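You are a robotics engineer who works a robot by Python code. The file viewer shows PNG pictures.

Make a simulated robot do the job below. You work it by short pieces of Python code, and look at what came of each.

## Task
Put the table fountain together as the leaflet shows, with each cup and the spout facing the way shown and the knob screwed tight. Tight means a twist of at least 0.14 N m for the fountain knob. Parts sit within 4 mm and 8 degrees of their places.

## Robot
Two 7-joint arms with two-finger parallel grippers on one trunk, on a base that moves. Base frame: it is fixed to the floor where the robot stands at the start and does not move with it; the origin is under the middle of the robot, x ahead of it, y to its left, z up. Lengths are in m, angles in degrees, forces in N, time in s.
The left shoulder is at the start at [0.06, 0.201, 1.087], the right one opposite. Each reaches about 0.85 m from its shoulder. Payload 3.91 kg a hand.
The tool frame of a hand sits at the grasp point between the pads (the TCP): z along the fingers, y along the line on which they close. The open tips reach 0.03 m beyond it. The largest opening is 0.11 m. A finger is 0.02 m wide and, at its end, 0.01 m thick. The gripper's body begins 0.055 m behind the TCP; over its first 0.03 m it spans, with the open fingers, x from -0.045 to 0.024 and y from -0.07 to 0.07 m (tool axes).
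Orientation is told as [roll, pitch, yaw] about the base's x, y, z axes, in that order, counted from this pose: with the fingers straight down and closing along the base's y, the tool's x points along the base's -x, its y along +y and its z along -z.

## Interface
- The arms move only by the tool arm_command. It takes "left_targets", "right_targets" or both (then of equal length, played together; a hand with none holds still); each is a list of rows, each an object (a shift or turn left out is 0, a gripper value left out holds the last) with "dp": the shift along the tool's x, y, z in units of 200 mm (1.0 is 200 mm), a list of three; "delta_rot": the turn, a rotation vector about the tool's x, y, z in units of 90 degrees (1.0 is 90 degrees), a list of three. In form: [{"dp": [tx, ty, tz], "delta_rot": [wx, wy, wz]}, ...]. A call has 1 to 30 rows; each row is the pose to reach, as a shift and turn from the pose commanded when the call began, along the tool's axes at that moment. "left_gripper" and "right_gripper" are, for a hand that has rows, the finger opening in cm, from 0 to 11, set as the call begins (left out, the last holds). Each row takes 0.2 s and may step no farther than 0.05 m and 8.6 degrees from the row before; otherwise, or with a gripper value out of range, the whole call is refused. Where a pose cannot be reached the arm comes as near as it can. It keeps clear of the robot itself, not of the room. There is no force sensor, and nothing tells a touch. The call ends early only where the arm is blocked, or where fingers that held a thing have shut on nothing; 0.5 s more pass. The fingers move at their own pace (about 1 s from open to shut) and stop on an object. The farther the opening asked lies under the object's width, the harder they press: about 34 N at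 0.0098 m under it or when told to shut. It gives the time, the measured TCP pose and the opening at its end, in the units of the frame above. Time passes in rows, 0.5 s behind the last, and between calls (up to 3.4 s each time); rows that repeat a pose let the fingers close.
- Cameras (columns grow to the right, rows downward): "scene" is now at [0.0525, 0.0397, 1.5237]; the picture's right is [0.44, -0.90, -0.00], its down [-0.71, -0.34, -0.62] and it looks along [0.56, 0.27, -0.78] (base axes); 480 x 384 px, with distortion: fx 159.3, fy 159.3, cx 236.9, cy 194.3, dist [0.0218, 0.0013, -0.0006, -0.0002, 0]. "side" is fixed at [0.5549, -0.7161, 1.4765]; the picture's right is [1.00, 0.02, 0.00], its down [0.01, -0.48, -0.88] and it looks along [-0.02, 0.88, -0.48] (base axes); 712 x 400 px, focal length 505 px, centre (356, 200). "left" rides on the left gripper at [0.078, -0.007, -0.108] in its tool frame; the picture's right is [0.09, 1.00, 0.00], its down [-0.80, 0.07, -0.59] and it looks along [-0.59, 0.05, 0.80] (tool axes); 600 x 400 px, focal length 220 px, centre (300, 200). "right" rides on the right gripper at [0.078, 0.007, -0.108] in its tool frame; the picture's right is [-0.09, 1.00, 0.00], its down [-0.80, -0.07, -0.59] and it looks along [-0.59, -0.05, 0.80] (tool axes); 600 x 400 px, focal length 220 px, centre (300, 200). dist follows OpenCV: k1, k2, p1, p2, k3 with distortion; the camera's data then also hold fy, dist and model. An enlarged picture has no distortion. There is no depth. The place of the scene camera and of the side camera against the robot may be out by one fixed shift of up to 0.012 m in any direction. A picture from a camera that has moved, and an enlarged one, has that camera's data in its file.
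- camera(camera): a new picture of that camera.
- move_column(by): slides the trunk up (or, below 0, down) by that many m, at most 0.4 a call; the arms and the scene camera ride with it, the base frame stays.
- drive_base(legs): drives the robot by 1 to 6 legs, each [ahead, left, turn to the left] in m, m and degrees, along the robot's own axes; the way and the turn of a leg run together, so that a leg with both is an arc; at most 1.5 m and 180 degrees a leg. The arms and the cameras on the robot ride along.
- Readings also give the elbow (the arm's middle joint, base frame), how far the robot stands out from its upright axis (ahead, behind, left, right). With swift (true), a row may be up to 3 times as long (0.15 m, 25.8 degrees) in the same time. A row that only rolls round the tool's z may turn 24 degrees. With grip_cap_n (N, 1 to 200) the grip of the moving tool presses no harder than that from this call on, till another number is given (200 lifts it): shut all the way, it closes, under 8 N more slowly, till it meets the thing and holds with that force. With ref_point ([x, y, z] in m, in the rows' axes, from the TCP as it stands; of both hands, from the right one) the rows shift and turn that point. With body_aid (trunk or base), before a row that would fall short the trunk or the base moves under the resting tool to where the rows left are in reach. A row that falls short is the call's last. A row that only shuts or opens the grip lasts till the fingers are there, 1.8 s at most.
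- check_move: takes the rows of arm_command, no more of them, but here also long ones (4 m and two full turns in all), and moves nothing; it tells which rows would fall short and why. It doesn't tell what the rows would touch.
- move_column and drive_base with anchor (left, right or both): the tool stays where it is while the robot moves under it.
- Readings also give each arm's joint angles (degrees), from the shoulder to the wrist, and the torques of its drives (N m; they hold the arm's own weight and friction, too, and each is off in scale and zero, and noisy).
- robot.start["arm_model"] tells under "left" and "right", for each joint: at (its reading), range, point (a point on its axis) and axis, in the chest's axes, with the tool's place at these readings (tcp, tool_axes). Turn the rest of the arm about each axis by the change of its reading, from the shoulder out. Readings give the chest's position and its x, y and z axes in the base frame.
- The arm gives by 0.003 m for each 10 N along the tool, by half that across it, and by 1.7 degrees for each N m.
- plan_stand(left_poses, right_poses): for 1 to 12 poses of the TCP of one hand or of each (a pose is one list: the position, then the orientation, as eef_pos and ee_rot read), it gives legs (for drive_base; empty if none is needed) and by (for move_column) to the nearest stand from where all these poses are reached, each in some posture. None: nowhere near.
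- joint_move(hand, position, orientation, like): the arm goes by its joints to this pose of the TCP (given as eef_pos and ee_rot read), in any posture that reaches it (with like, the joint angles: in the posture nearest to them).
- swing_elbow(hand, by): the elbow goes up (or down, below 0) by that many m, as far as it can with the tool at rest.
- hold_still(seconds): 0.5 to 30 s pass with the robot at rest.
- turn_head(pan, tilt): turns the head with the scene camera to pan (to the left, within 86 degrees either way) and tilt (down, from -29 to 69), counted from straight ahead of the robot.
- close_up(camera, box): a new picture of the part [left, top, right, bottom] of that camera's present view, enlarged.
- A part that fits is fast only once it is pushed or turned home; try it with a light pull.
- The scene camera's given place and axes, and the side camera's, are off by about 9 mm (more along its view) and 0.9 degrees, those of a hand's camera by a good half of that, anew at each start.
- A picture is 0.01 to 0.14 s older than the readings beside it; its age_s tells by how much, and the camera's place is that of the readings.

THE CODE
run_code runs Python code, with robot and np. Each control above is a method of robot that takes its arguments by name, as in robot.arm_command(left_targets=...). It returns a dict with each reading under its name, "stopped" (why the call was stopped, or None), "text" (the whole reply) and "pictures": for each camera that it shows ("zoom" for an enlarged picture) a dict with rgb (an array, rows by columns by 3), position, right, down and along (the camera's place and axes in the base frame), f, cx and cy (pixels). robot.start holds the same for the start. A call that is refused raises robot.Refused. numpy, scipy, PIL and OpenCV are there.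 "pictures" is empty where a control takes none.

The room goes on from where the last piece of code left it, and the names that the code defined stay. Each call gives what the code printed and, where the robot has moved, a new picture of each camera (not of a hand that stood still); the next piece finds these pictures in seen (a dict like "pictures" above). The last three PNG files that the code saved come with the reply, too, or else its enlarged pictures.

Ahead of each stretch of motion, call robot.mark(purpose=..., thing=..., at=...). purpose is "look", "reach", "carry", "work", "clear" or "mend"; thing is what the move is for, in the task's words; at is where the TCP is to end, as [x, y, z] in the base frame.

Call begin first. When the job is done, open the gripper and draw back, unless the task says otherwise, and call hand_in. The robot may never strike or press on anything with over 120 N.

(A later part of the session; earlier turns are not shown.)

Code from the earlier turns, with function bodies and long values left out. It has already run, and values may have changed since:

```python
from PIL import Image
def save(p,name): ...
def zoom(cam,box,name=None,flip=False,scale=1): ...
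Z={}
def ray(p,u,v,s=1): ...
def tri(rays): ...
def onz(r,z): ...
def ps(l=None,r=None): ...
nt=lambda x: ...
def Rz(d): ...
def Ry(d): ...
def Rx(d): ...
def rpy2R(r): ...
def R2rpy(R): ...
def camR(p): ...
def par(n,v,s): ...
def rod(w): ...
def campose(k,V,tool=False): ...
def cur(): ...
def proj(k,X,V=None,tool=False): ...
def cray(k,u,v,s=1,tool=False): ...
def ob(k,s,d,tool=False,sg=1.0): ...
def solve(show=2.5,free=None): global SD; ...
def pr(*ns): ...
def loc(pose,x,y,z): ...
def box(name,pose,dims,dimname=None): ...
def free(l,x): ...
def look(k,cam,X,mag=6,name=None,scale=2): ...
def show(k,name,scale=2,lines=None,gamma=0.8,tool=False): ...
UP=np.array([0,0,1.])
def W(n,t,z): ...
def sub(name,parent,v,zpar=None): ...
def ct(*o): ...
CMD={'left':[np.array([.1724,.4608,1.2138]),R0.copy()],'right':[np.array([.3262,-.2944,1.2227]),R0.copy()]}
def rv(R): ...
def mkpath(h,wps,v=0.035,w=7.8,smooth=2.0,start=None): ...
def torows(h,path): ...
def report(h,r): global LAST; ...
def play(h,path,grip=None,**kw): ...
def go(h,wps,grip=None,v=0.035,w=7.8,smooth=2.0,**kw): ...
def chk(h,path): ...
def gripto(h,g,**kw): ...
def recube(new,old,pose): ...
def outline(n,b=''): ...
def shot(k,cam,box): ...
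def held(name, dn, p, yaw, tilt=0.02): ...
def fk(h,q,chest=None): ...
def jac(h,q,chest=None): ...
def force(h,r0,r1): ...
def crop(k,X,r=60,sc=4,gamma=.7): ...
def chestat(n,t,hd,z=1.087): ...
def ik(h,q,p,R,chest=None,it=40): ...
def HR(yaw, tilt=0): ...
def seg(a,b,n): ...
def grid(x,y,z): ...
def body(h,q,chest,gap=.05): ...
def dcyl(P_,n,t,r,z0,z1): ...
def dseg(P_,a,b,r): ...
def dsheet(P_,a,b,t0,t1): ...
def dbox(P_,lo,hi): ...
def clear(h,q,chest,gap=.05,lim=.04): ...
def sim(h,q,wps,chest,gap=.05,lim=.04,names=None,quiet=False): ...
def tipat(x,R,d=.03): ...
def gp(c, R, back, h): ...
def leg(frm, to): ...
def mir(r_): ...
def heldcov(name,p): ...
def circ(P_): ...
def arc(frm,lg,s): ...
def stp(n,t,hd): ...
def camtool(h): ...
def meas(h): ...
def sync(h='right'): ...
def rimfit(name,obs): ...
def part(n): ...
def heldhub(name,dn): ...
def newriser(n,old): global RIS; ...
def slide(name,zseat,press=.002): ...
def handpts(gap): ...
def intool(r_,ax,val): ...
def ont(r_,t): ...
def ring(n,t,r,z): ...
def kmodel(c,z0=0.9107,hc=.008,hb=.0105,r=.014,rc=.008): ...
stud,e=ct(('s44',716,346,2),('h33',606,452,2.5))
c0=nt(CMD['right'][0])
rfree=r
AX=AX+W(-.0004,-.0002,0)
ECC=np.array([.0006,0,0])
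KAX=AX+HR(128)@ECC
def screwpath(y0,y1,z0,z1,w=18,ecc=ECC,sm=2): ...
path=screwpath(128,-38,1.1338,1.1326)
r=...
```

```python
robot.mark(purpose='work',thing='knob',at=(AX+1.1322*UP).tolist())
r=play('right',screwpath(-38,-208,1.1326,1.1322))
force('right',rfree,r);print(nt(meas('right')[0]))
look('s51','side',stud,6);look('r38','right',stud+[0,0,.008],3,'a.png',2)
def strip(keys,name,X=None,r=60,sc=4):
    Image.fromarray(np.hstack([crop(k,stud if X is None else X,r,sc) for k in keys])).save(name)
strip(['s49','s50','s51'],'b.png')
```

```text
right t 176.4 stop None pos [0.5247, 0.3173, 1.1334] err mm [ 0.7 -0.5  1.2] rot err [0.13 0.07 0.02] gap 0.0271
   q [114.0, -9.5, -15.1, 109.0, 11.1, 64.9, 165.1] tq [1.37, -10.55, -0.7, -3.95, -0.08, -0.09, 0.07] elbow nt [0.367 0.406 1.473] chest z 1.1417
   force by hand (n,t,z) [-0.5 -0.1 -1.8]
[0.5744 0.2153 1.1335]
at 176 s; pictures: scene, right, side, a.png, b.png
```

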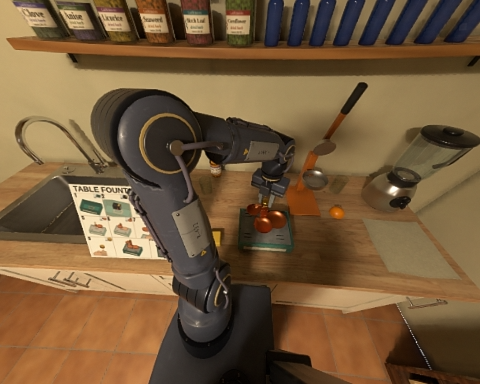

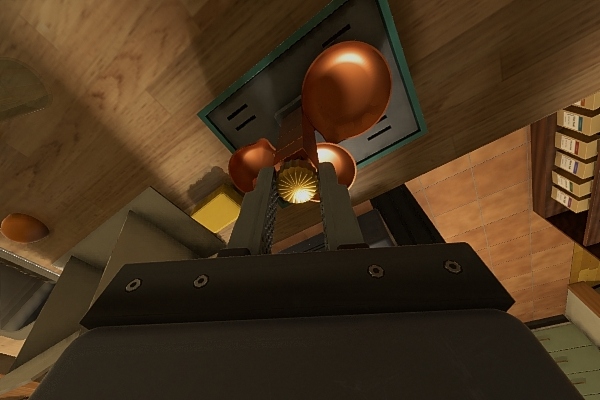

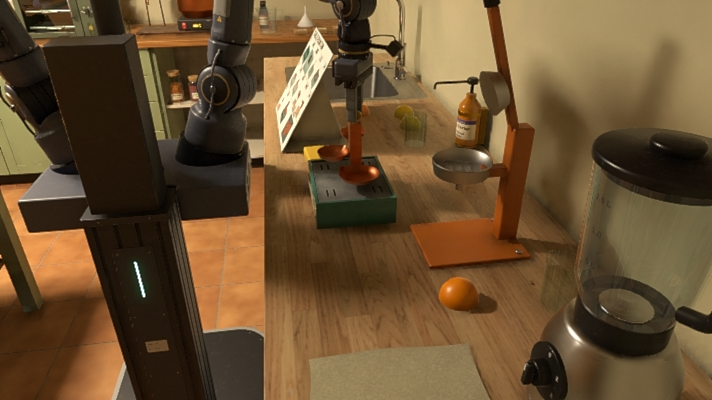

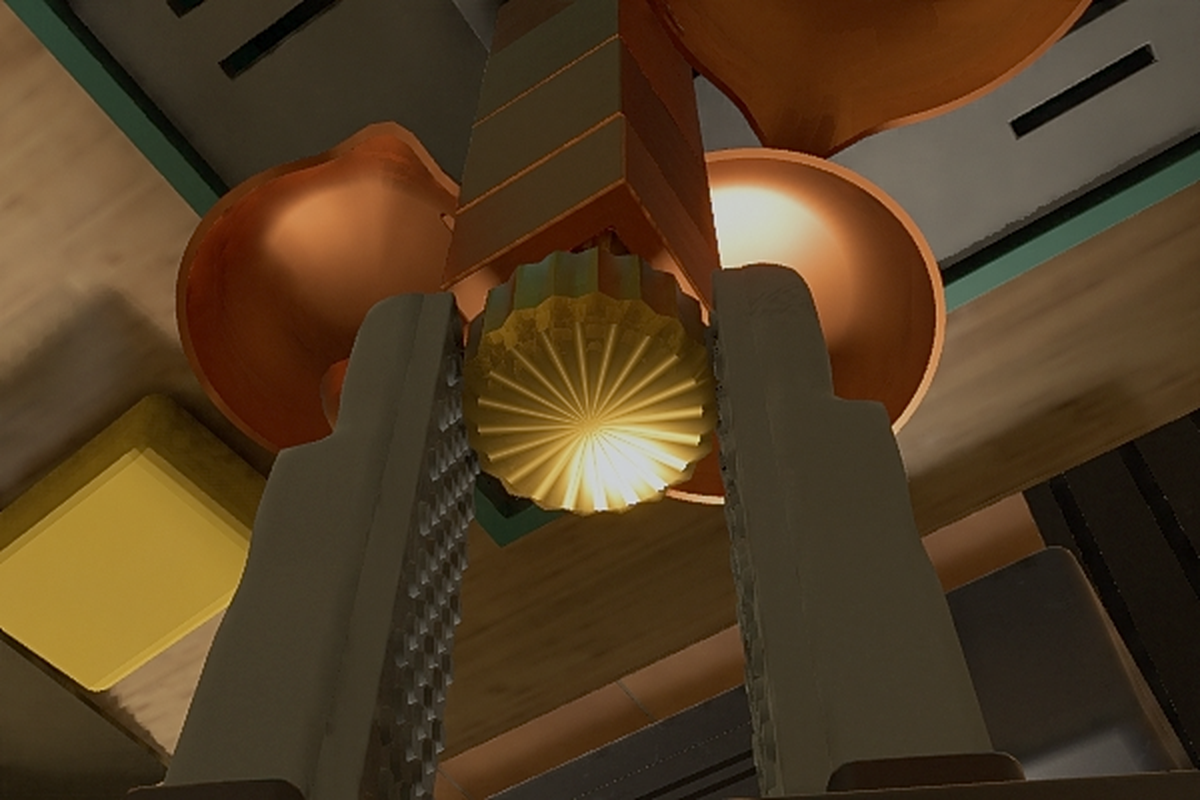

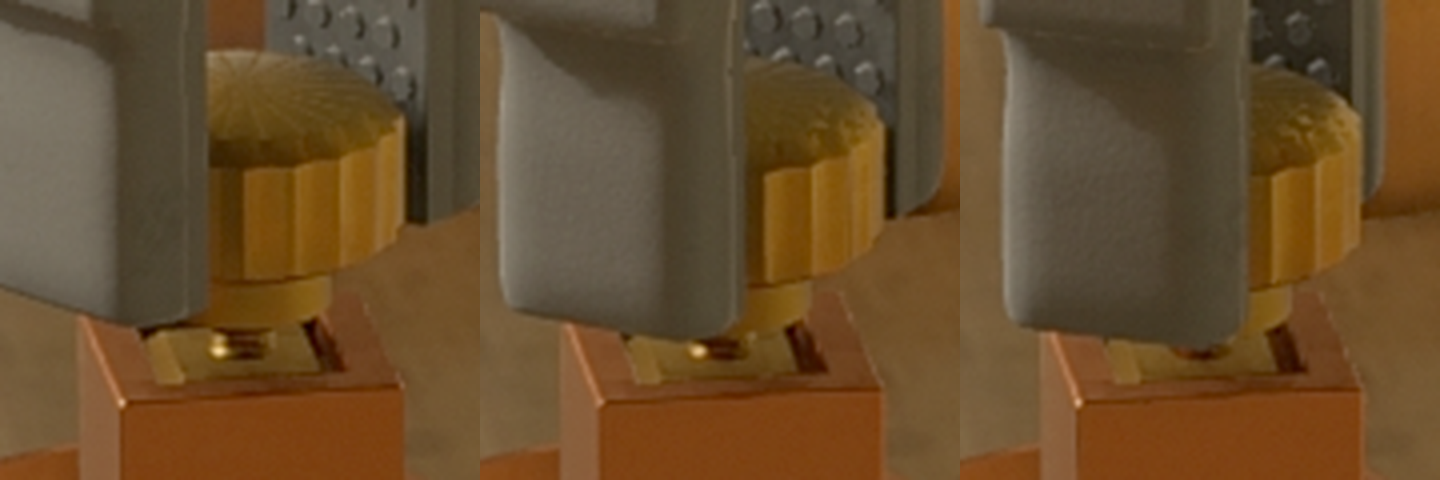

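```python
print(nt(KAX));E0=np.zeros(3)
robot.mark(purpose='work',thing='knob',at=(KAX+1.1335*UP).tolist())
st=(KAX+1.1333*UP-HR(-208)@ECC,HR(-208))
r=play('right',[st]*4+screwpath(-208,116,1.1335,1.1338,22,E0),4.0);sync();rfree=r
look('s52','side',stud,6);look('r39','right',stud+[0,0,.008],3,'a.png',2);look('h36','scene',stud,6,'c.png',2.5)
strip(['s49','s51','s52'],'b.png')
```

```text
[0.5743 0.2149 0.    ]
right t 180.9 stop None pos [0.5249, 0.3179, 1.1343] err mm [0.4 0.2 0.5] rot err [-0.06  0.08  0.12] gap 0.0401
   q [51.6, -24.3, -58.1, 109.0, -14.9, 65.6, -133.2] tq [1.66, -2.35, 1.05, -4.82, 0.03, 0.06, 0.0] elbow nt [0.305 0.295 1.471] chest z 1.1422
   sync [ 0.1 -0.   0.1] [-0.    0.02  0.01]
at 181 s; pictures: scene, right, side, a.png, c.png, b.png
```

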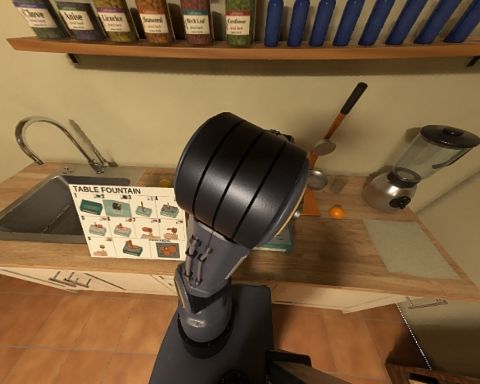

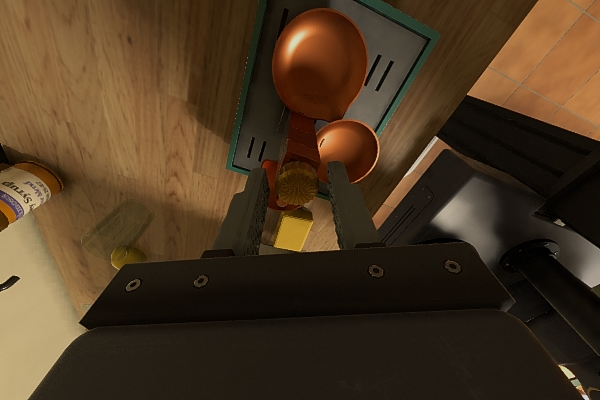

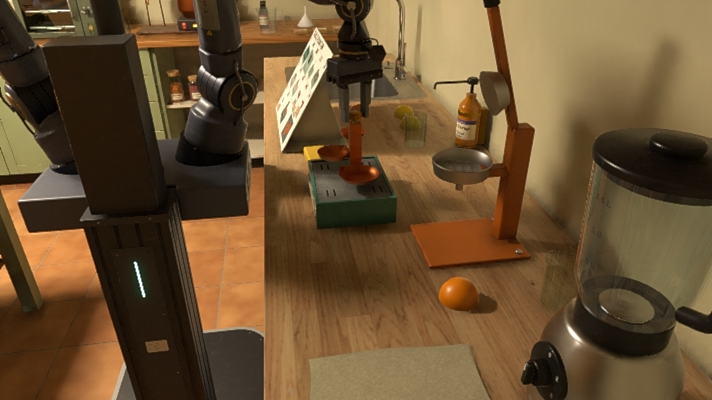

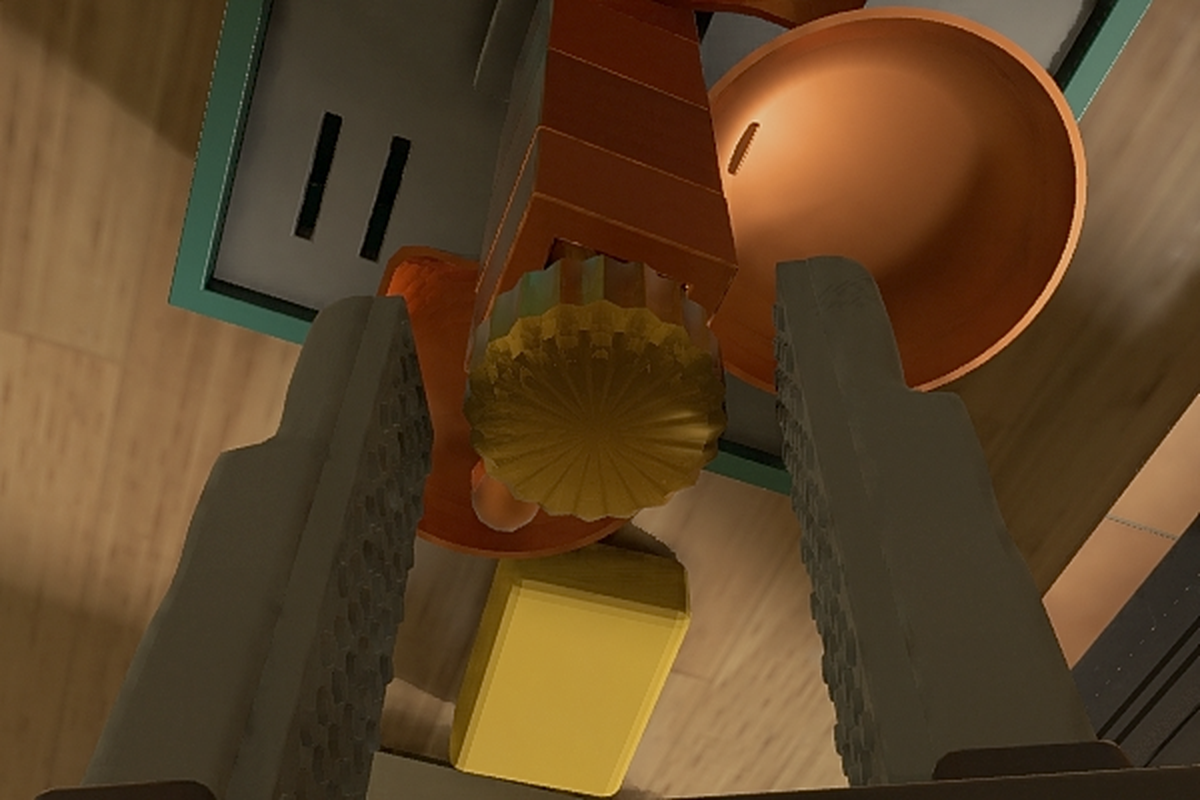

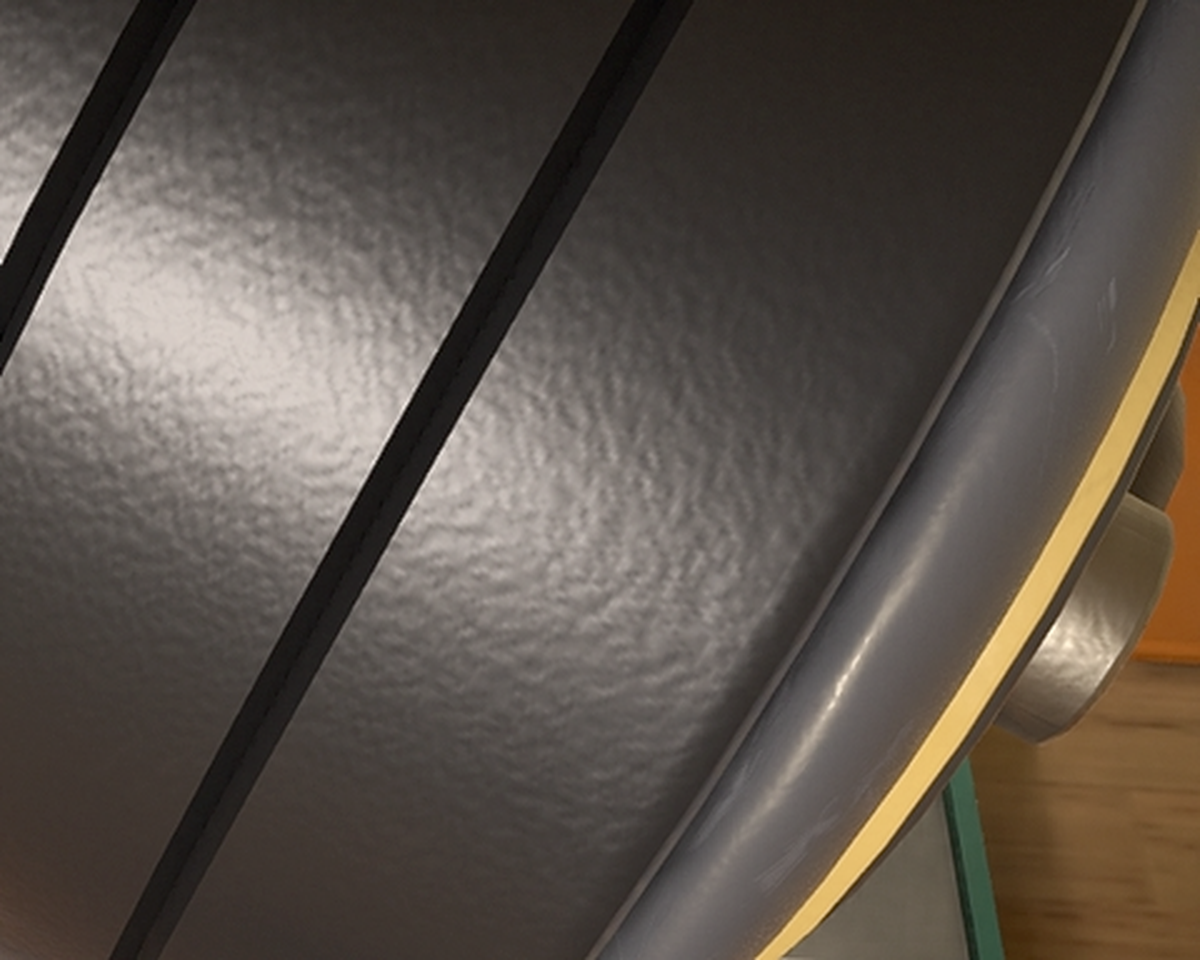

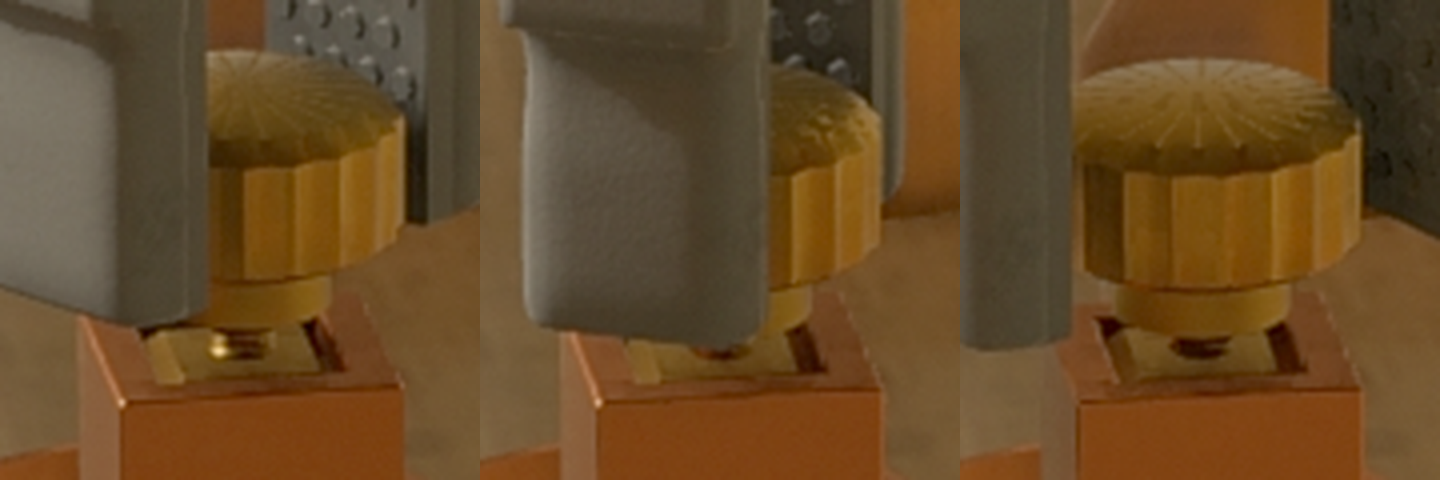

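```python
robot.mark(purpose='work',thing='knob',at=(KAX+1.1322*UP).tolist())
path=screwpath(116,-208,1.1334,1.1318,20,E0)
chk('right',path)
r=gripto('right',0,grip_cap_n=16)
look('r40','right',stud+[0,0,.008],3)
r=play('right',path);print(nt(meas('right')[0]))
look('s53','side',stud,6);look('r41','right',stud+[0,0,.008],3,'a.png',2)
strip(['s51','s52','s53'],'b.png')
```

```text
19 right hand would fall short: row 11, 12, 13, 14, 15 (row 11: joint 6, 7 at its end (1 is at the shoulder); short by 0.002 m and 78.0 degrees; another posture of the arm reaches the last pose; with body_aid the robot looks for a place from which the rows are in reach)
right t 182.9 stop None pos [0.525, 0.318, 1.1345] err mm [0.4 0.4 0.6] rot err [0.08 0.04 0.11] gap 0.027
   q [51.5, -24.3, -58.3, 108.9, -14.8, 65.6, -133.4] tq [2.31, -2.2, 1.43, -4.5, -0.12, -0.08, 0.06] elbow nt [0.305 0.295 1.468] chest z 1.1422
right t 187.1 stop None pos [0.5257, 0.3166, 1.1324] err mm [ 1.2 -1.1  0.6] rot err [ 0.13  0.07 -0.48] gap 0.027
   q [109.8, -9.4, -18.8, 109.1, 10.6, 64.5, 166.1] tq [1.49, -9.46, -0.62, -4.14, 0.08, -0.21, 0.04] elbow nt [0.368 0.404 1.472] chest z 1.1425
[0.5744 0.2142 1.1327]
at 187 s; pictures: scene, right, side, a.png, b.png
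```

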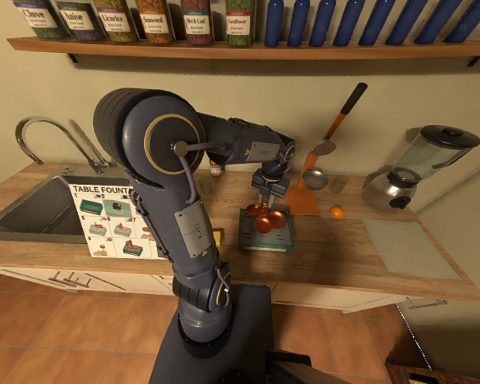

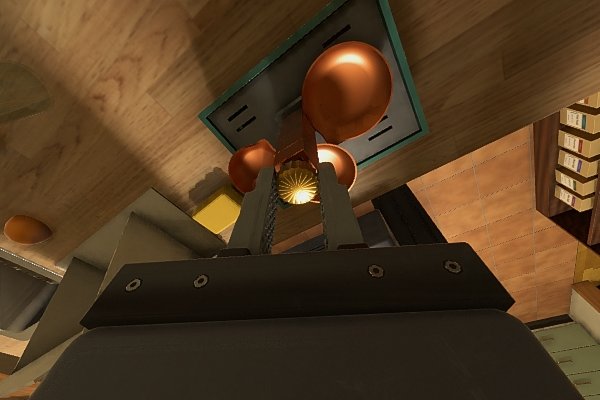

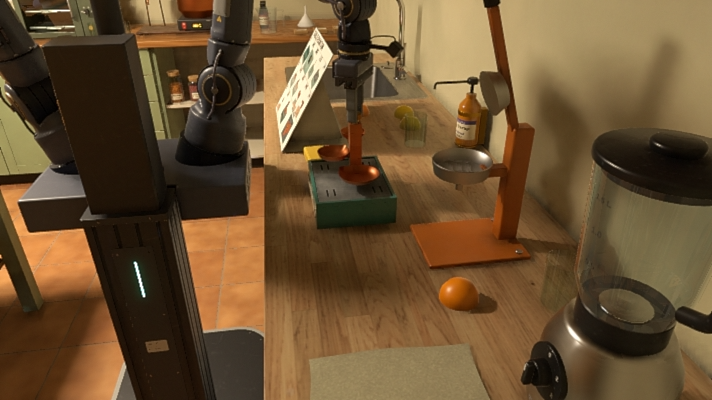

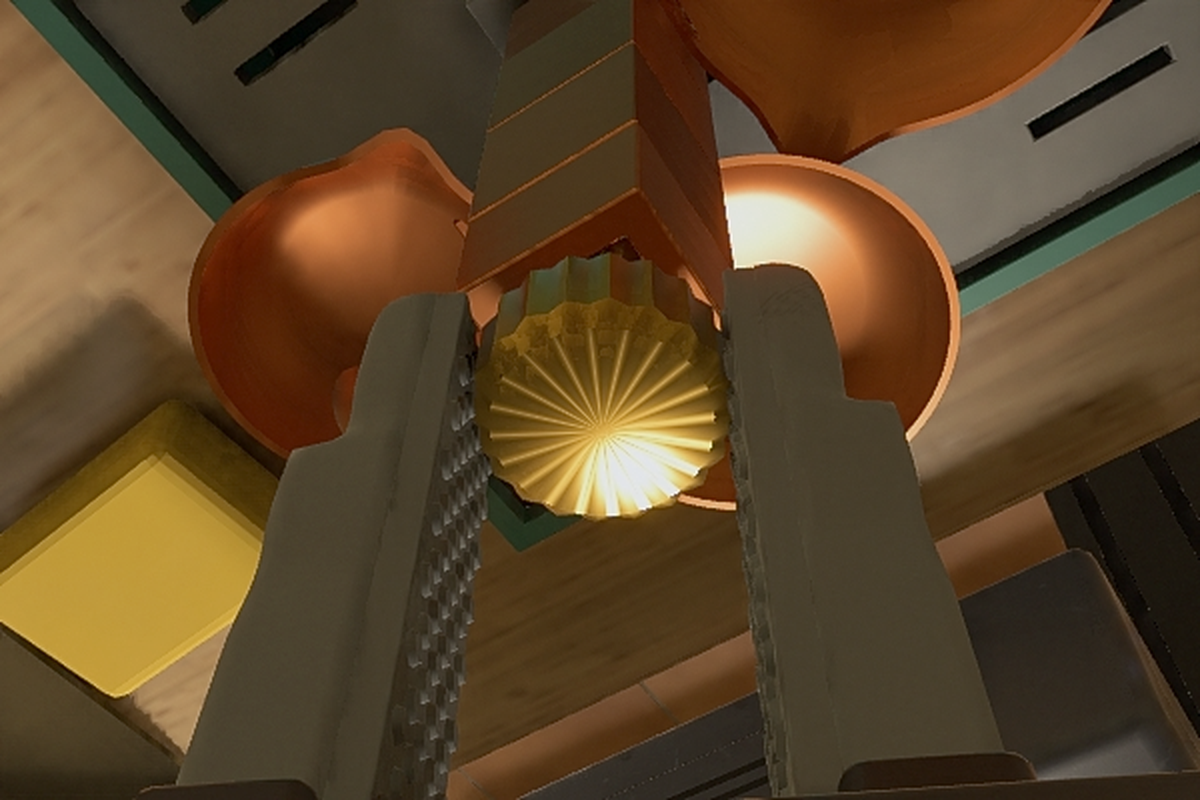

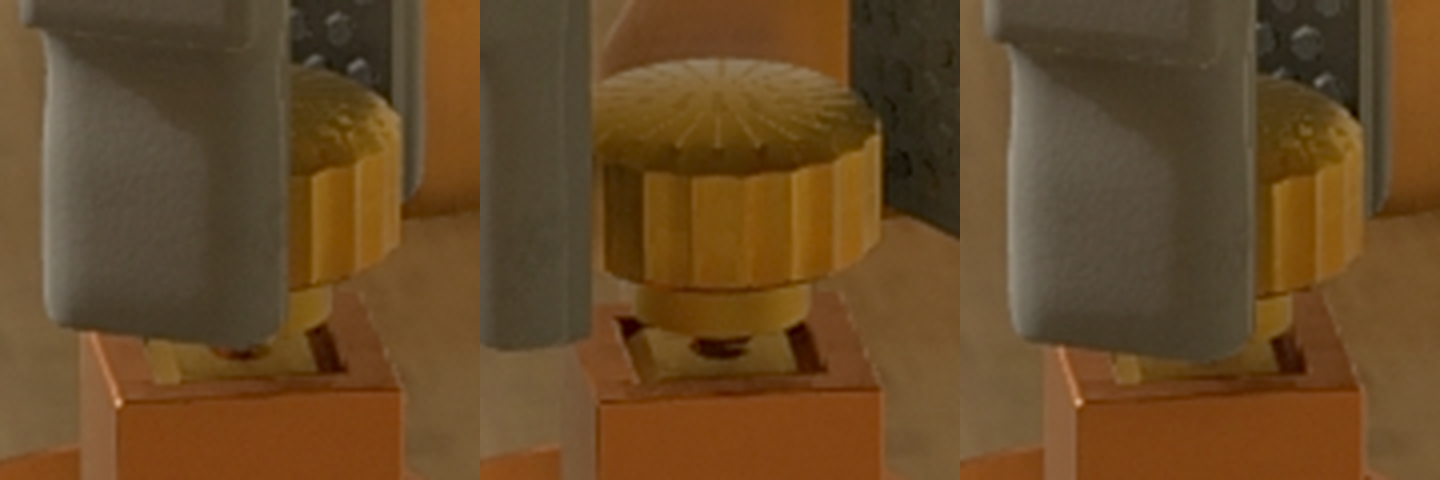

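```python
def torows(h,path):
    p0,Ra=CMD[h];out=[];prev=np.zeros(3)
    for p,R in path:
        v=rv(Ra.T@R);n=np.linalg.norm(v)
        if n>1e-6:
            v2=v*(1-360/n)
            if np.linalg.norm(v2-prev)<np.linalg.norm(v-prev): v=v2
        prev=v;out.append({'dp':(Ra.T@(p-p0)/0.2).tolist(),'delta_rot':(v/90).tolist()})
    return out
robot.mark(purpose='work',thing='knob',at=(KAX+1.133*UP).tolist())
st=(KAX+1.1324*UP,HR(-208));path=[st]*4+screwpath(-208,116,1.1326,1.133,22,E0)
t=robot.check_move(right_targets=torows('right',path))['text'];print(t[:300])
if 'every row is in reach' in t:
    r=play('right',path,4.0);sync();rfree=r
    look('s54','side',stud,6);look('r42','right',stud+[0,0,.008],3,'a.png',2)
    strip(['s49','s52','s54'],'b.png',stud-[0,0,.004],40,6)
```

```text
every row is in reach
right t 191.9 stop None pos [0.5253, 0.3165, 1.1324] err mm [ 0.8 -1.2 -0.6] rot err [0.16 0.12 0.22] gap 0.0401
   q [52.0, -23.9, -58.4, 109.0, -14.1, 65.4, -134.3] tq [2.42, -2.66, 1.53, -4.68, -0.08, 0.08, 0.07] elbow nt [0.309 0.301 1.469] chest z 1.1423
   sync [ 0.1 -0.2 -0. ] [0.01 0.02 0.02]
at 192 s; pictures: scene, right, side, a.png, b.png
```

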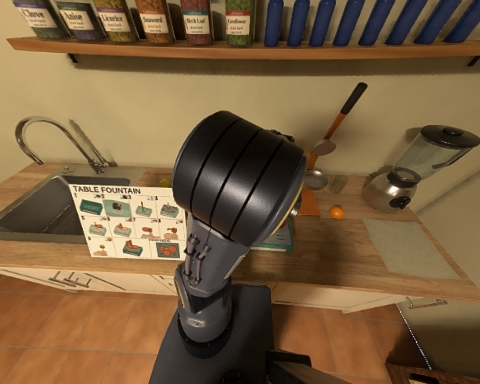

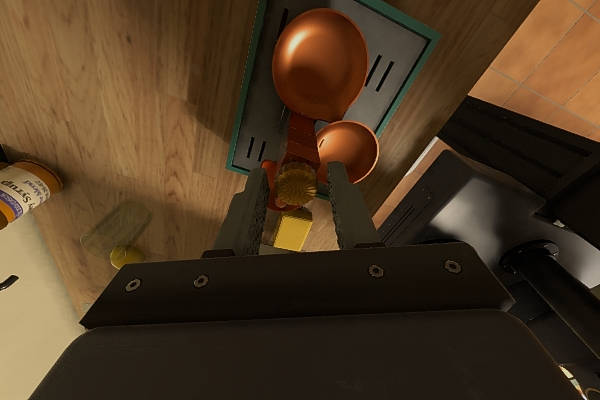

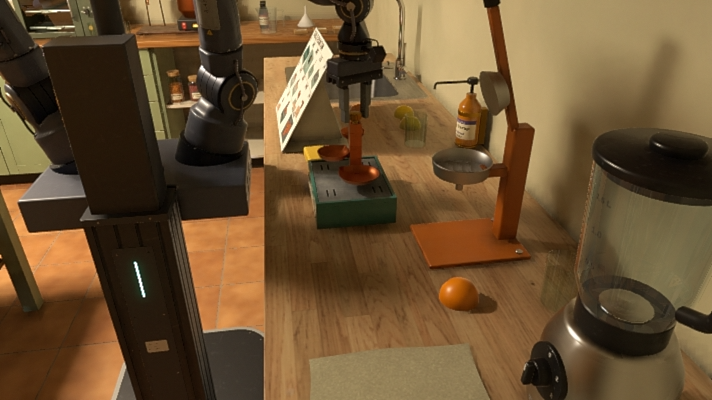

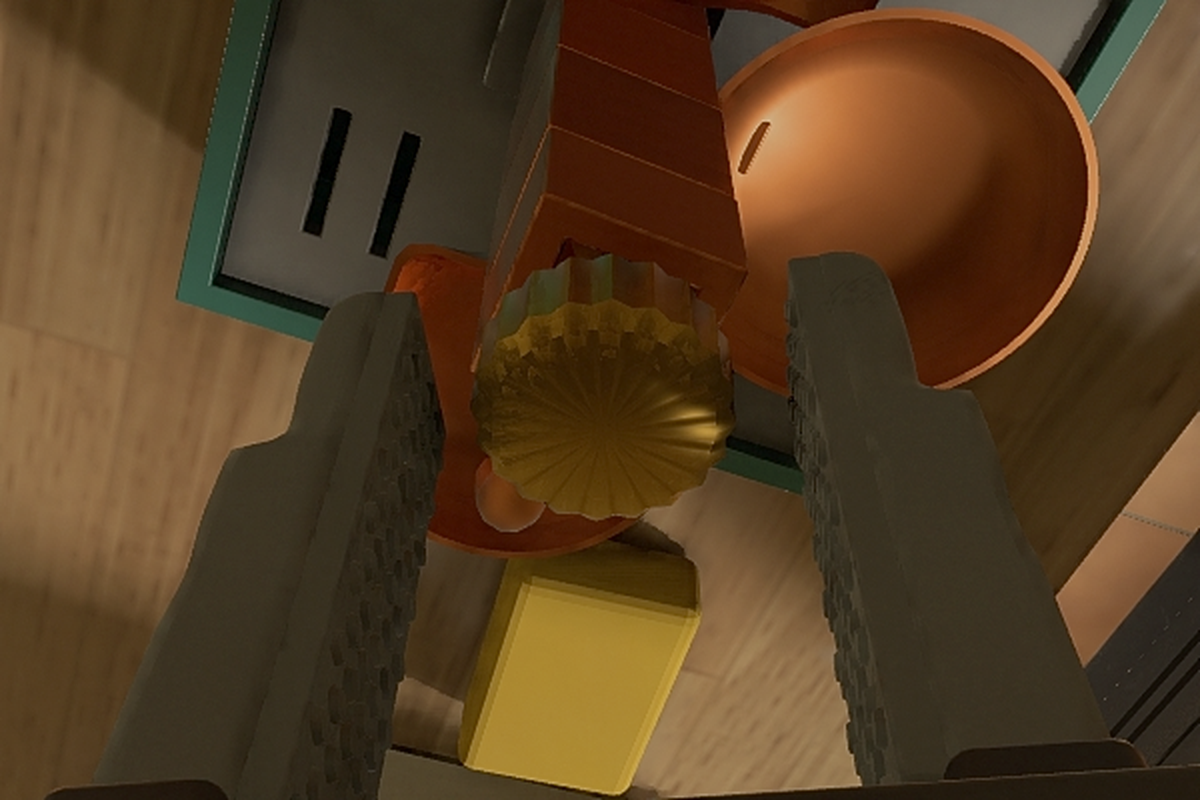

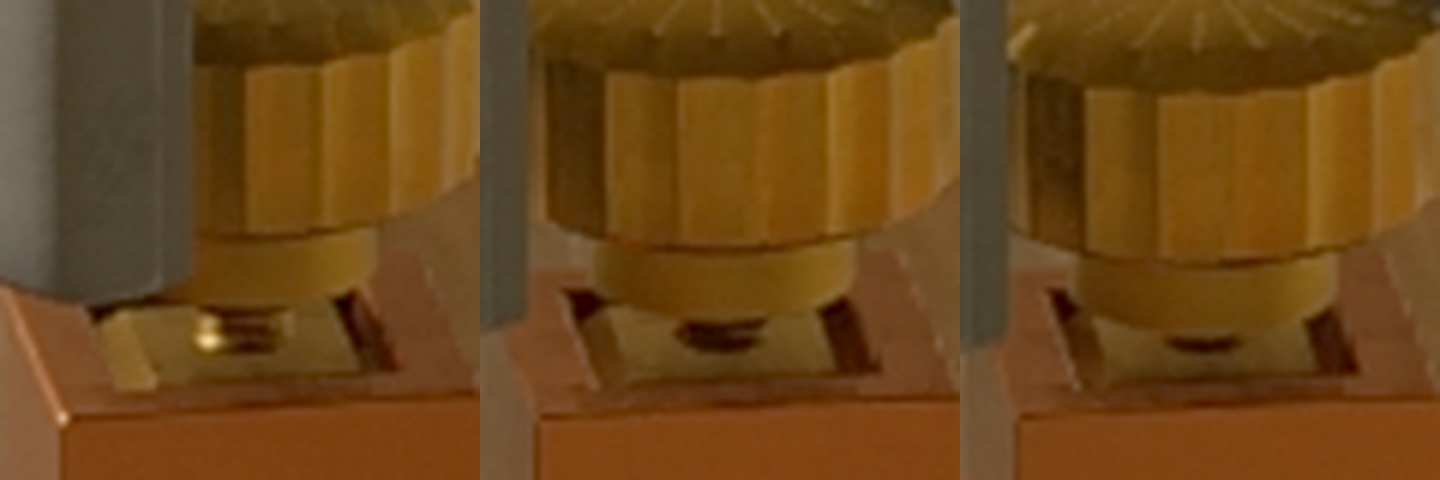

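```python
def okrows(path):
    t=robot.check_move(right_targets=torows('right',path))['text']
    if 'every row is in reach' not in t: print(t[:300]);return False
    return True
KB=[235,140,361,224]
robot.mark(purpose='work',thing='knob',at=(KAX+1.1315*UP).tolist())
path=screwpath(116,-208,1.1327,1.1315,20,E0)
if okrows(path):
    r=gripto('right',0,grip_cap_n=6);shot('r43','right',KB)
    r=play('right',path);print(nt(meas('right')[0]));shot('r44','right',KB)
    look('s55','side',stud,6)
    Image.fromarray(np.hstack([Z[k]['rgb'] for k in('r43','r44')])).save('a.png')
    strip(['s51','s53','s55'],'b.png')
```

```text
right t 193.9 stop None pos [0.5246, 0.3179, 1.1336] err mm [-0.   0.4  0.6] rot err [-0.35  0.1   0.2 ] gap 0.0276
   q [52.4, -23.8, -57.8, 109.3, -14.4, 65.2, -133.7] tq [2.06, -2.0, 1.44, -4.33, -0.04, 0.0, 0.07] elbow nt [0.304 0.301 1.469] chest z 1.1423
right t 198.1 stop None pos [0.5254, 0.3171, 1.1324] err mm [ 0.9 -0.6  0.9] rot err [ 0.07 -0.13 -0.18] gap 0.0277
   q [108.7, -9.7, -19.6, 109.4, 10.2, 64.1, 166.2] tq [1.53, -10.58, -1.01, -4.39, 0.07, 0.01, 0.1] elbow nt [0.367 0.405 1.472] chest z 1.1421
[0.5745 0.2145 1.1323]
at 198 s; pictures: scene, right, side, a.png, b.png
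```

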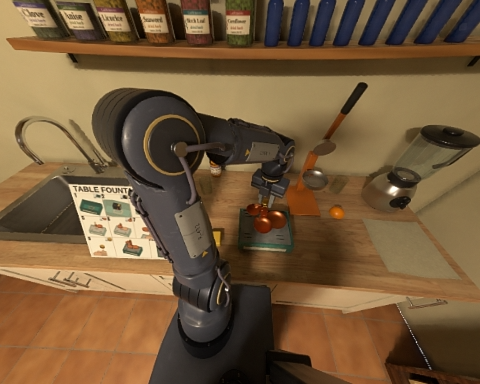

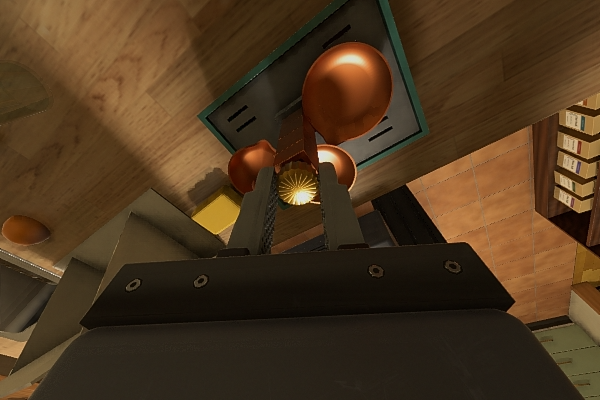

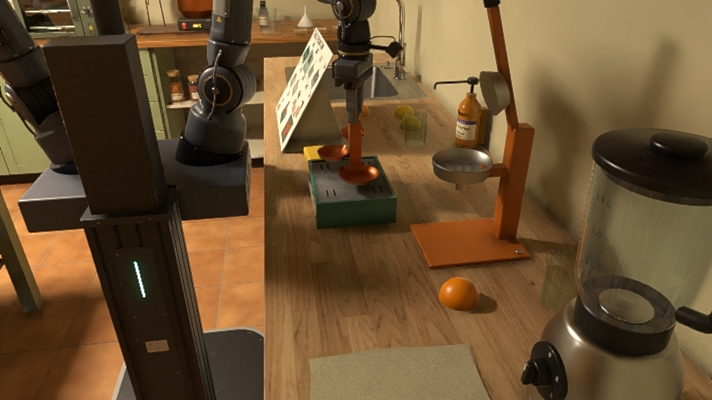

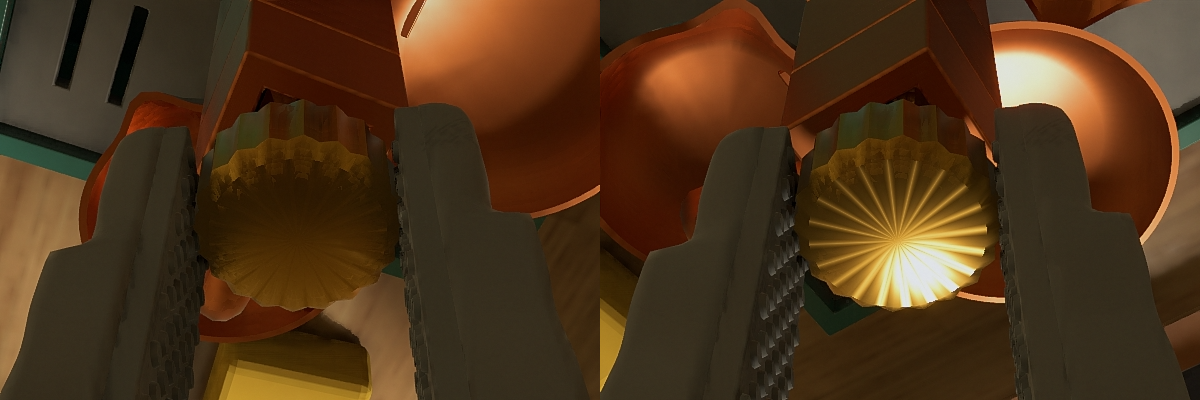

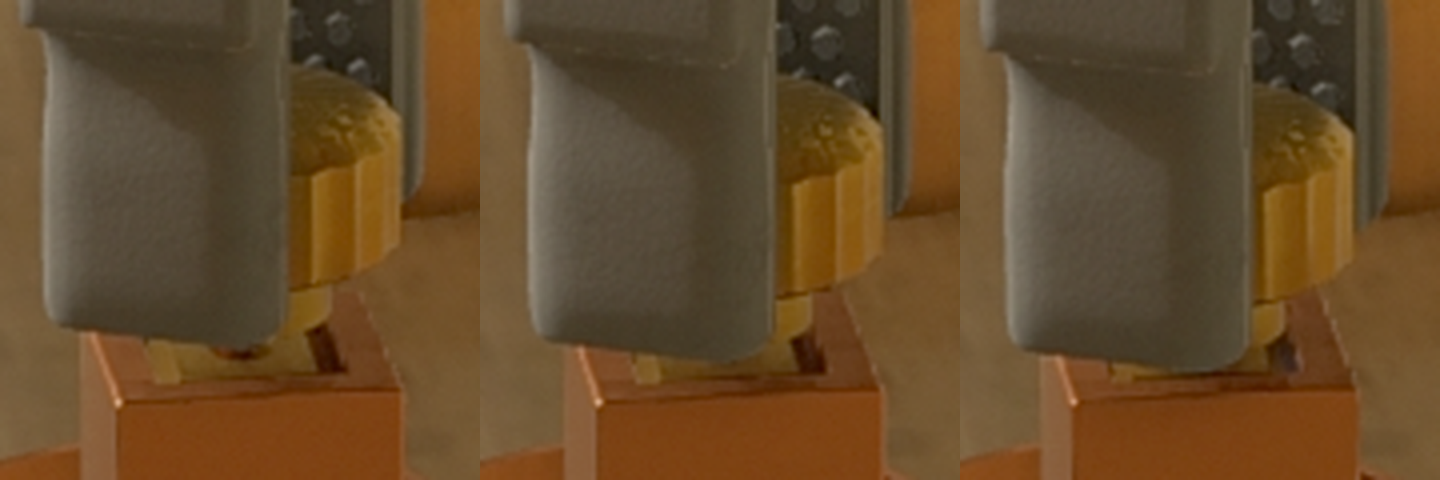

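```python
robot.mark(purpose='work',thing='knob',at=(KAX+1.132*UP).tolist())
st=(KAX+1.1317*UP,HR(-208));path=[st]*4+screwpath(-208,134,1.1318,1.1321,22,E0)
if okrows(path):
    r=play('right',path,3.9);sync();rfree=r
    look('s56','side',stud,6)
    strip(['s52','s54','s56'],'b.png',stud-[0,0,.004],40,6)
```

```text
right t 203.3 stop None pos [0.5254, 0.3166, 1.1328] err mm [ 0.9 -1.1  0.7] rot err [0.12 0.16 0.02] gap 0.0395
   q [49.1, -26.0, -59.0, 109.1, -17.0, 66.0, -149.1] tq [1.88, -0.18, 1.5, -4.83, 0.02, 0.05, 0.02] elbow nt [0.3   0.289 1.464] chest z 1.142
   sync [ 0.  -0.   0.1] [0.01 0.02 0.  ]
at 203 s; pictures: scene, right, side, b.png
```

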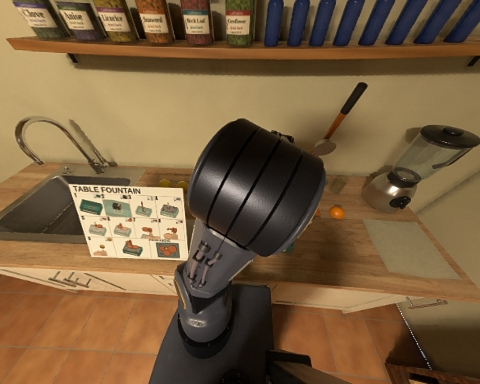

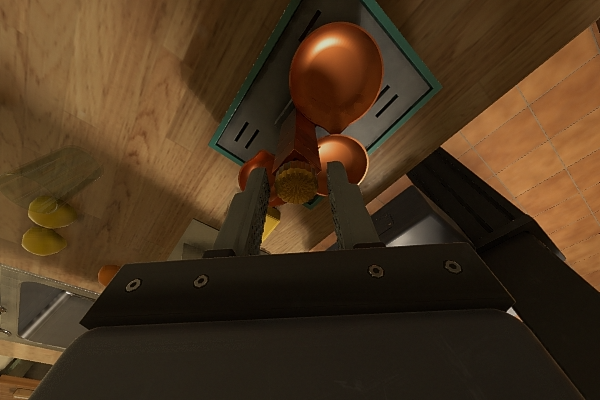

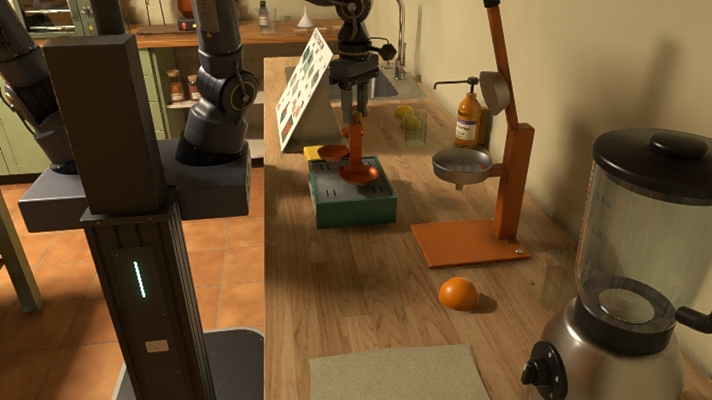

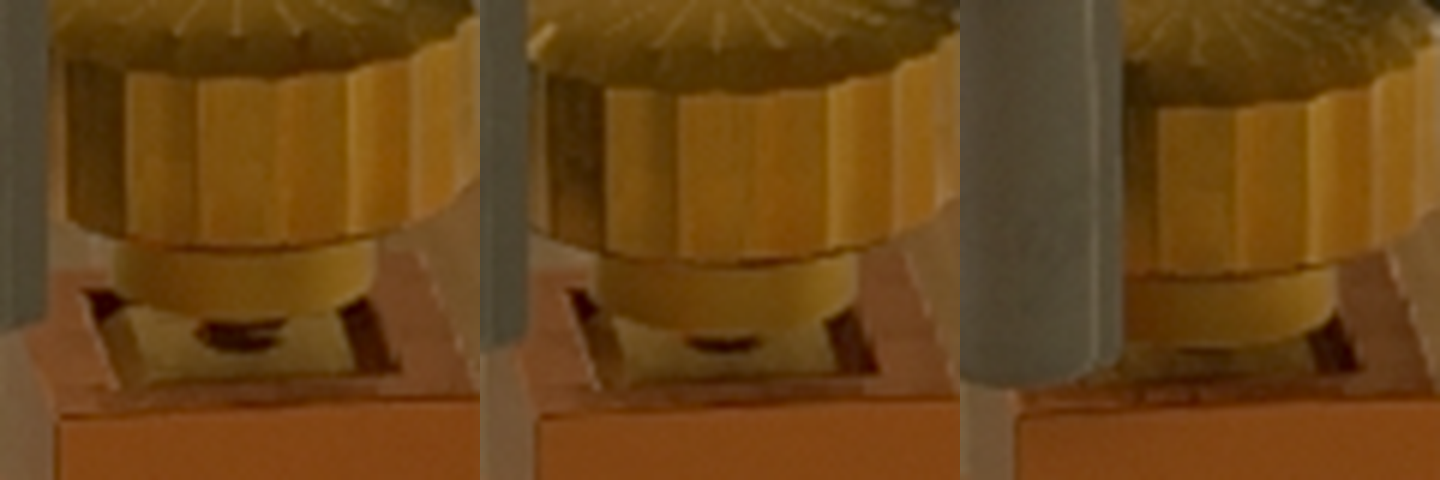

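```python
robot.mark(purpose='work',thing='knob',at=(KAX+1.1306*UP).tolist())
path=screwpath(134,-208,1.1318,1.1306,20,E0)
if okrows(path):
    r=gripto('right',0,grip_cap_n=6);shot('r45','right',KB)
    r=play('right',path);print(nt(meas('right')[0]));shot('r46','right',KB)
    look('s57','side',stud,6)
    Image.fromarray(np.hstack([Z[k]['rgb'] for k in('r45','r46')])).save('a.png')
    strip(['s53','s55','s57'],'b.png')
```

```text
right t 204.6 stop None pos [0.5254, 0.3166, 1.132] err mm [ 0.8 -1.  -0.2] rot err [0.19 0.09 0.22] gap 0.0277
   q [48.9, -25.9, -59.3, 109.2, -16.9, 65.8, -149.2] tq [2.13, -0.77, 1.23, -4.81, -0.07, 0.0, 0.01] elbow nt [0.301 0.288 1.464] chest z 1.1421
right t 209.0 stop None pos [0.5246, 0.3185, 1.1306] err mm [0.1 0.8 0. ] rot err [ 0.06  0.19 -0.18] gap 0.0277
   q [110.6, -9.3, -17.9, 109.5, 10.6, 64.0, 165.8] tq [1.46, -11.92, -0.89, -3.98, 0.03, 0.0, 0.07] elbow nt [0.368 0.405 1.477] chest z 1.1427
[0.5741 0.2156 1.131 ]
at 209 s; pictures: scene, right, side, a.png, b.png
```

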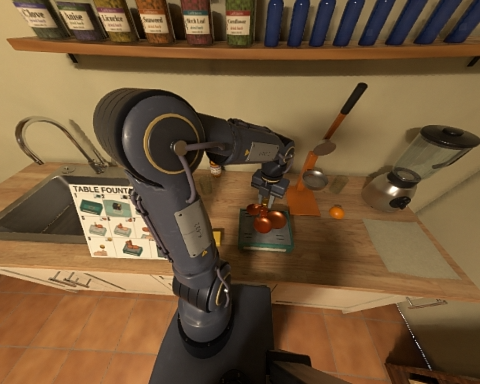

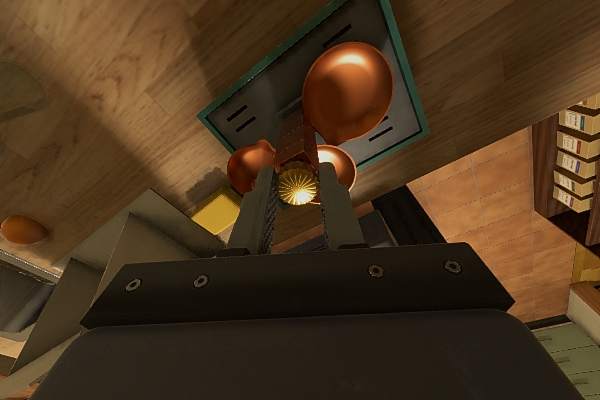

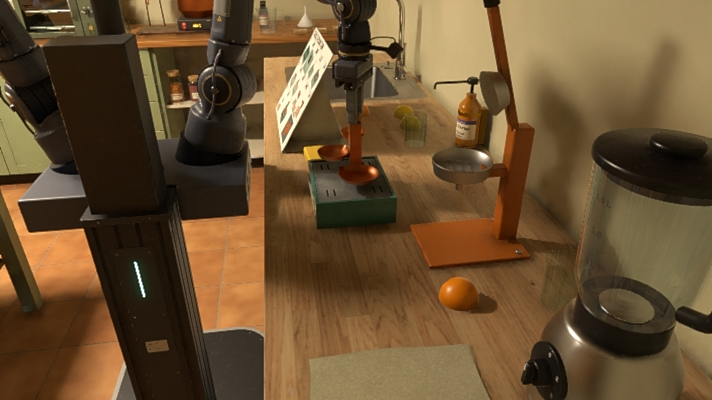

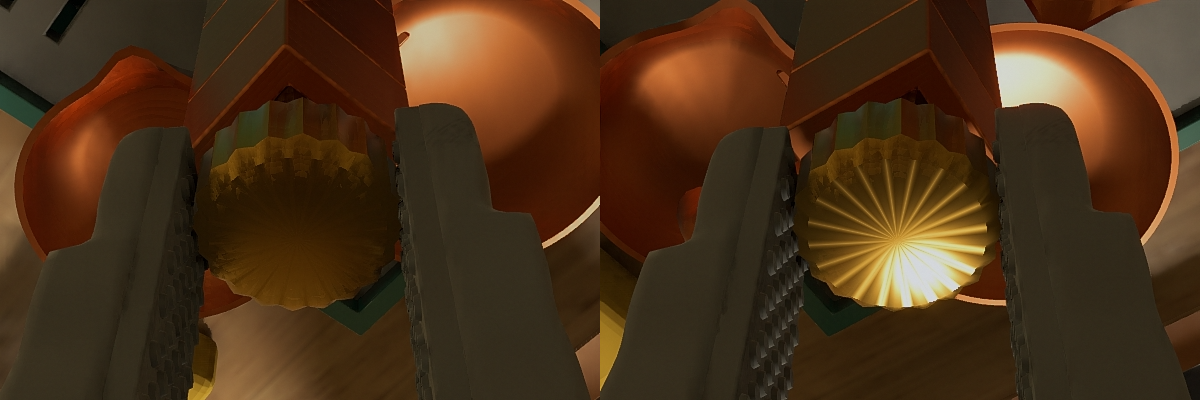

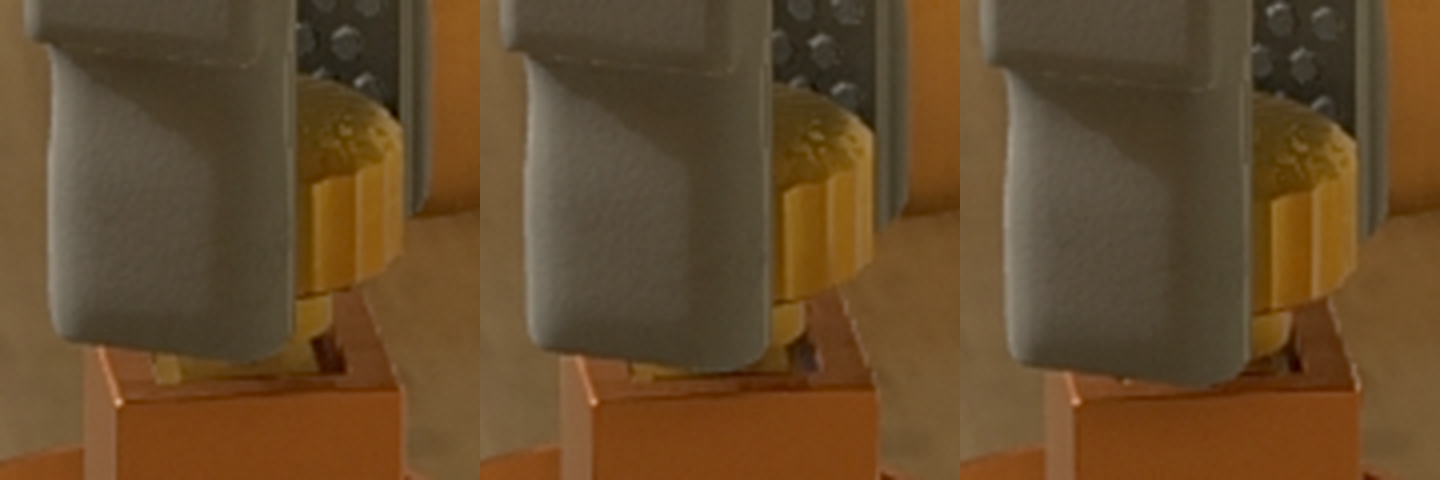

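```python
robot.mark(purpose='work',thing='knob',at=(KAX+1.131*UP).tolist())
st=(KAX+1.1308*UP,HR(-208));path=[st]*4+screwpath(-208,134,1.1309,1.1312,22,E0)
if okrows(path):
    r=play('right',path,3.9);sync();rfree=r
    look('s58','side',stud,6)
    strip(['s54','s56','s58'],'b.png',stud-[0,0,.004],40,6)
```

```text
right t 214.3 stop None pos [0.5249, 0.3156, 1.1311] err mm [ 0.4 -2.1 -0.1] rot err [ 0.08 -0.06  0.32] gap 0.0397
   q [50.3, -25.0, -59.0, 109.5, -15.8, 65.1, -150.5] tq [1.74, -1.96, 1.78, -4.28, 0.01, -0.07, 0.01] elbow nt [0.304 0.293 1.467] chest z 1.1425
   sync [ 0.1 -0.1 -0. ] [ 0.01 -0.    0.02]
at 214 s; pictures: scene, right, side, b.png
```

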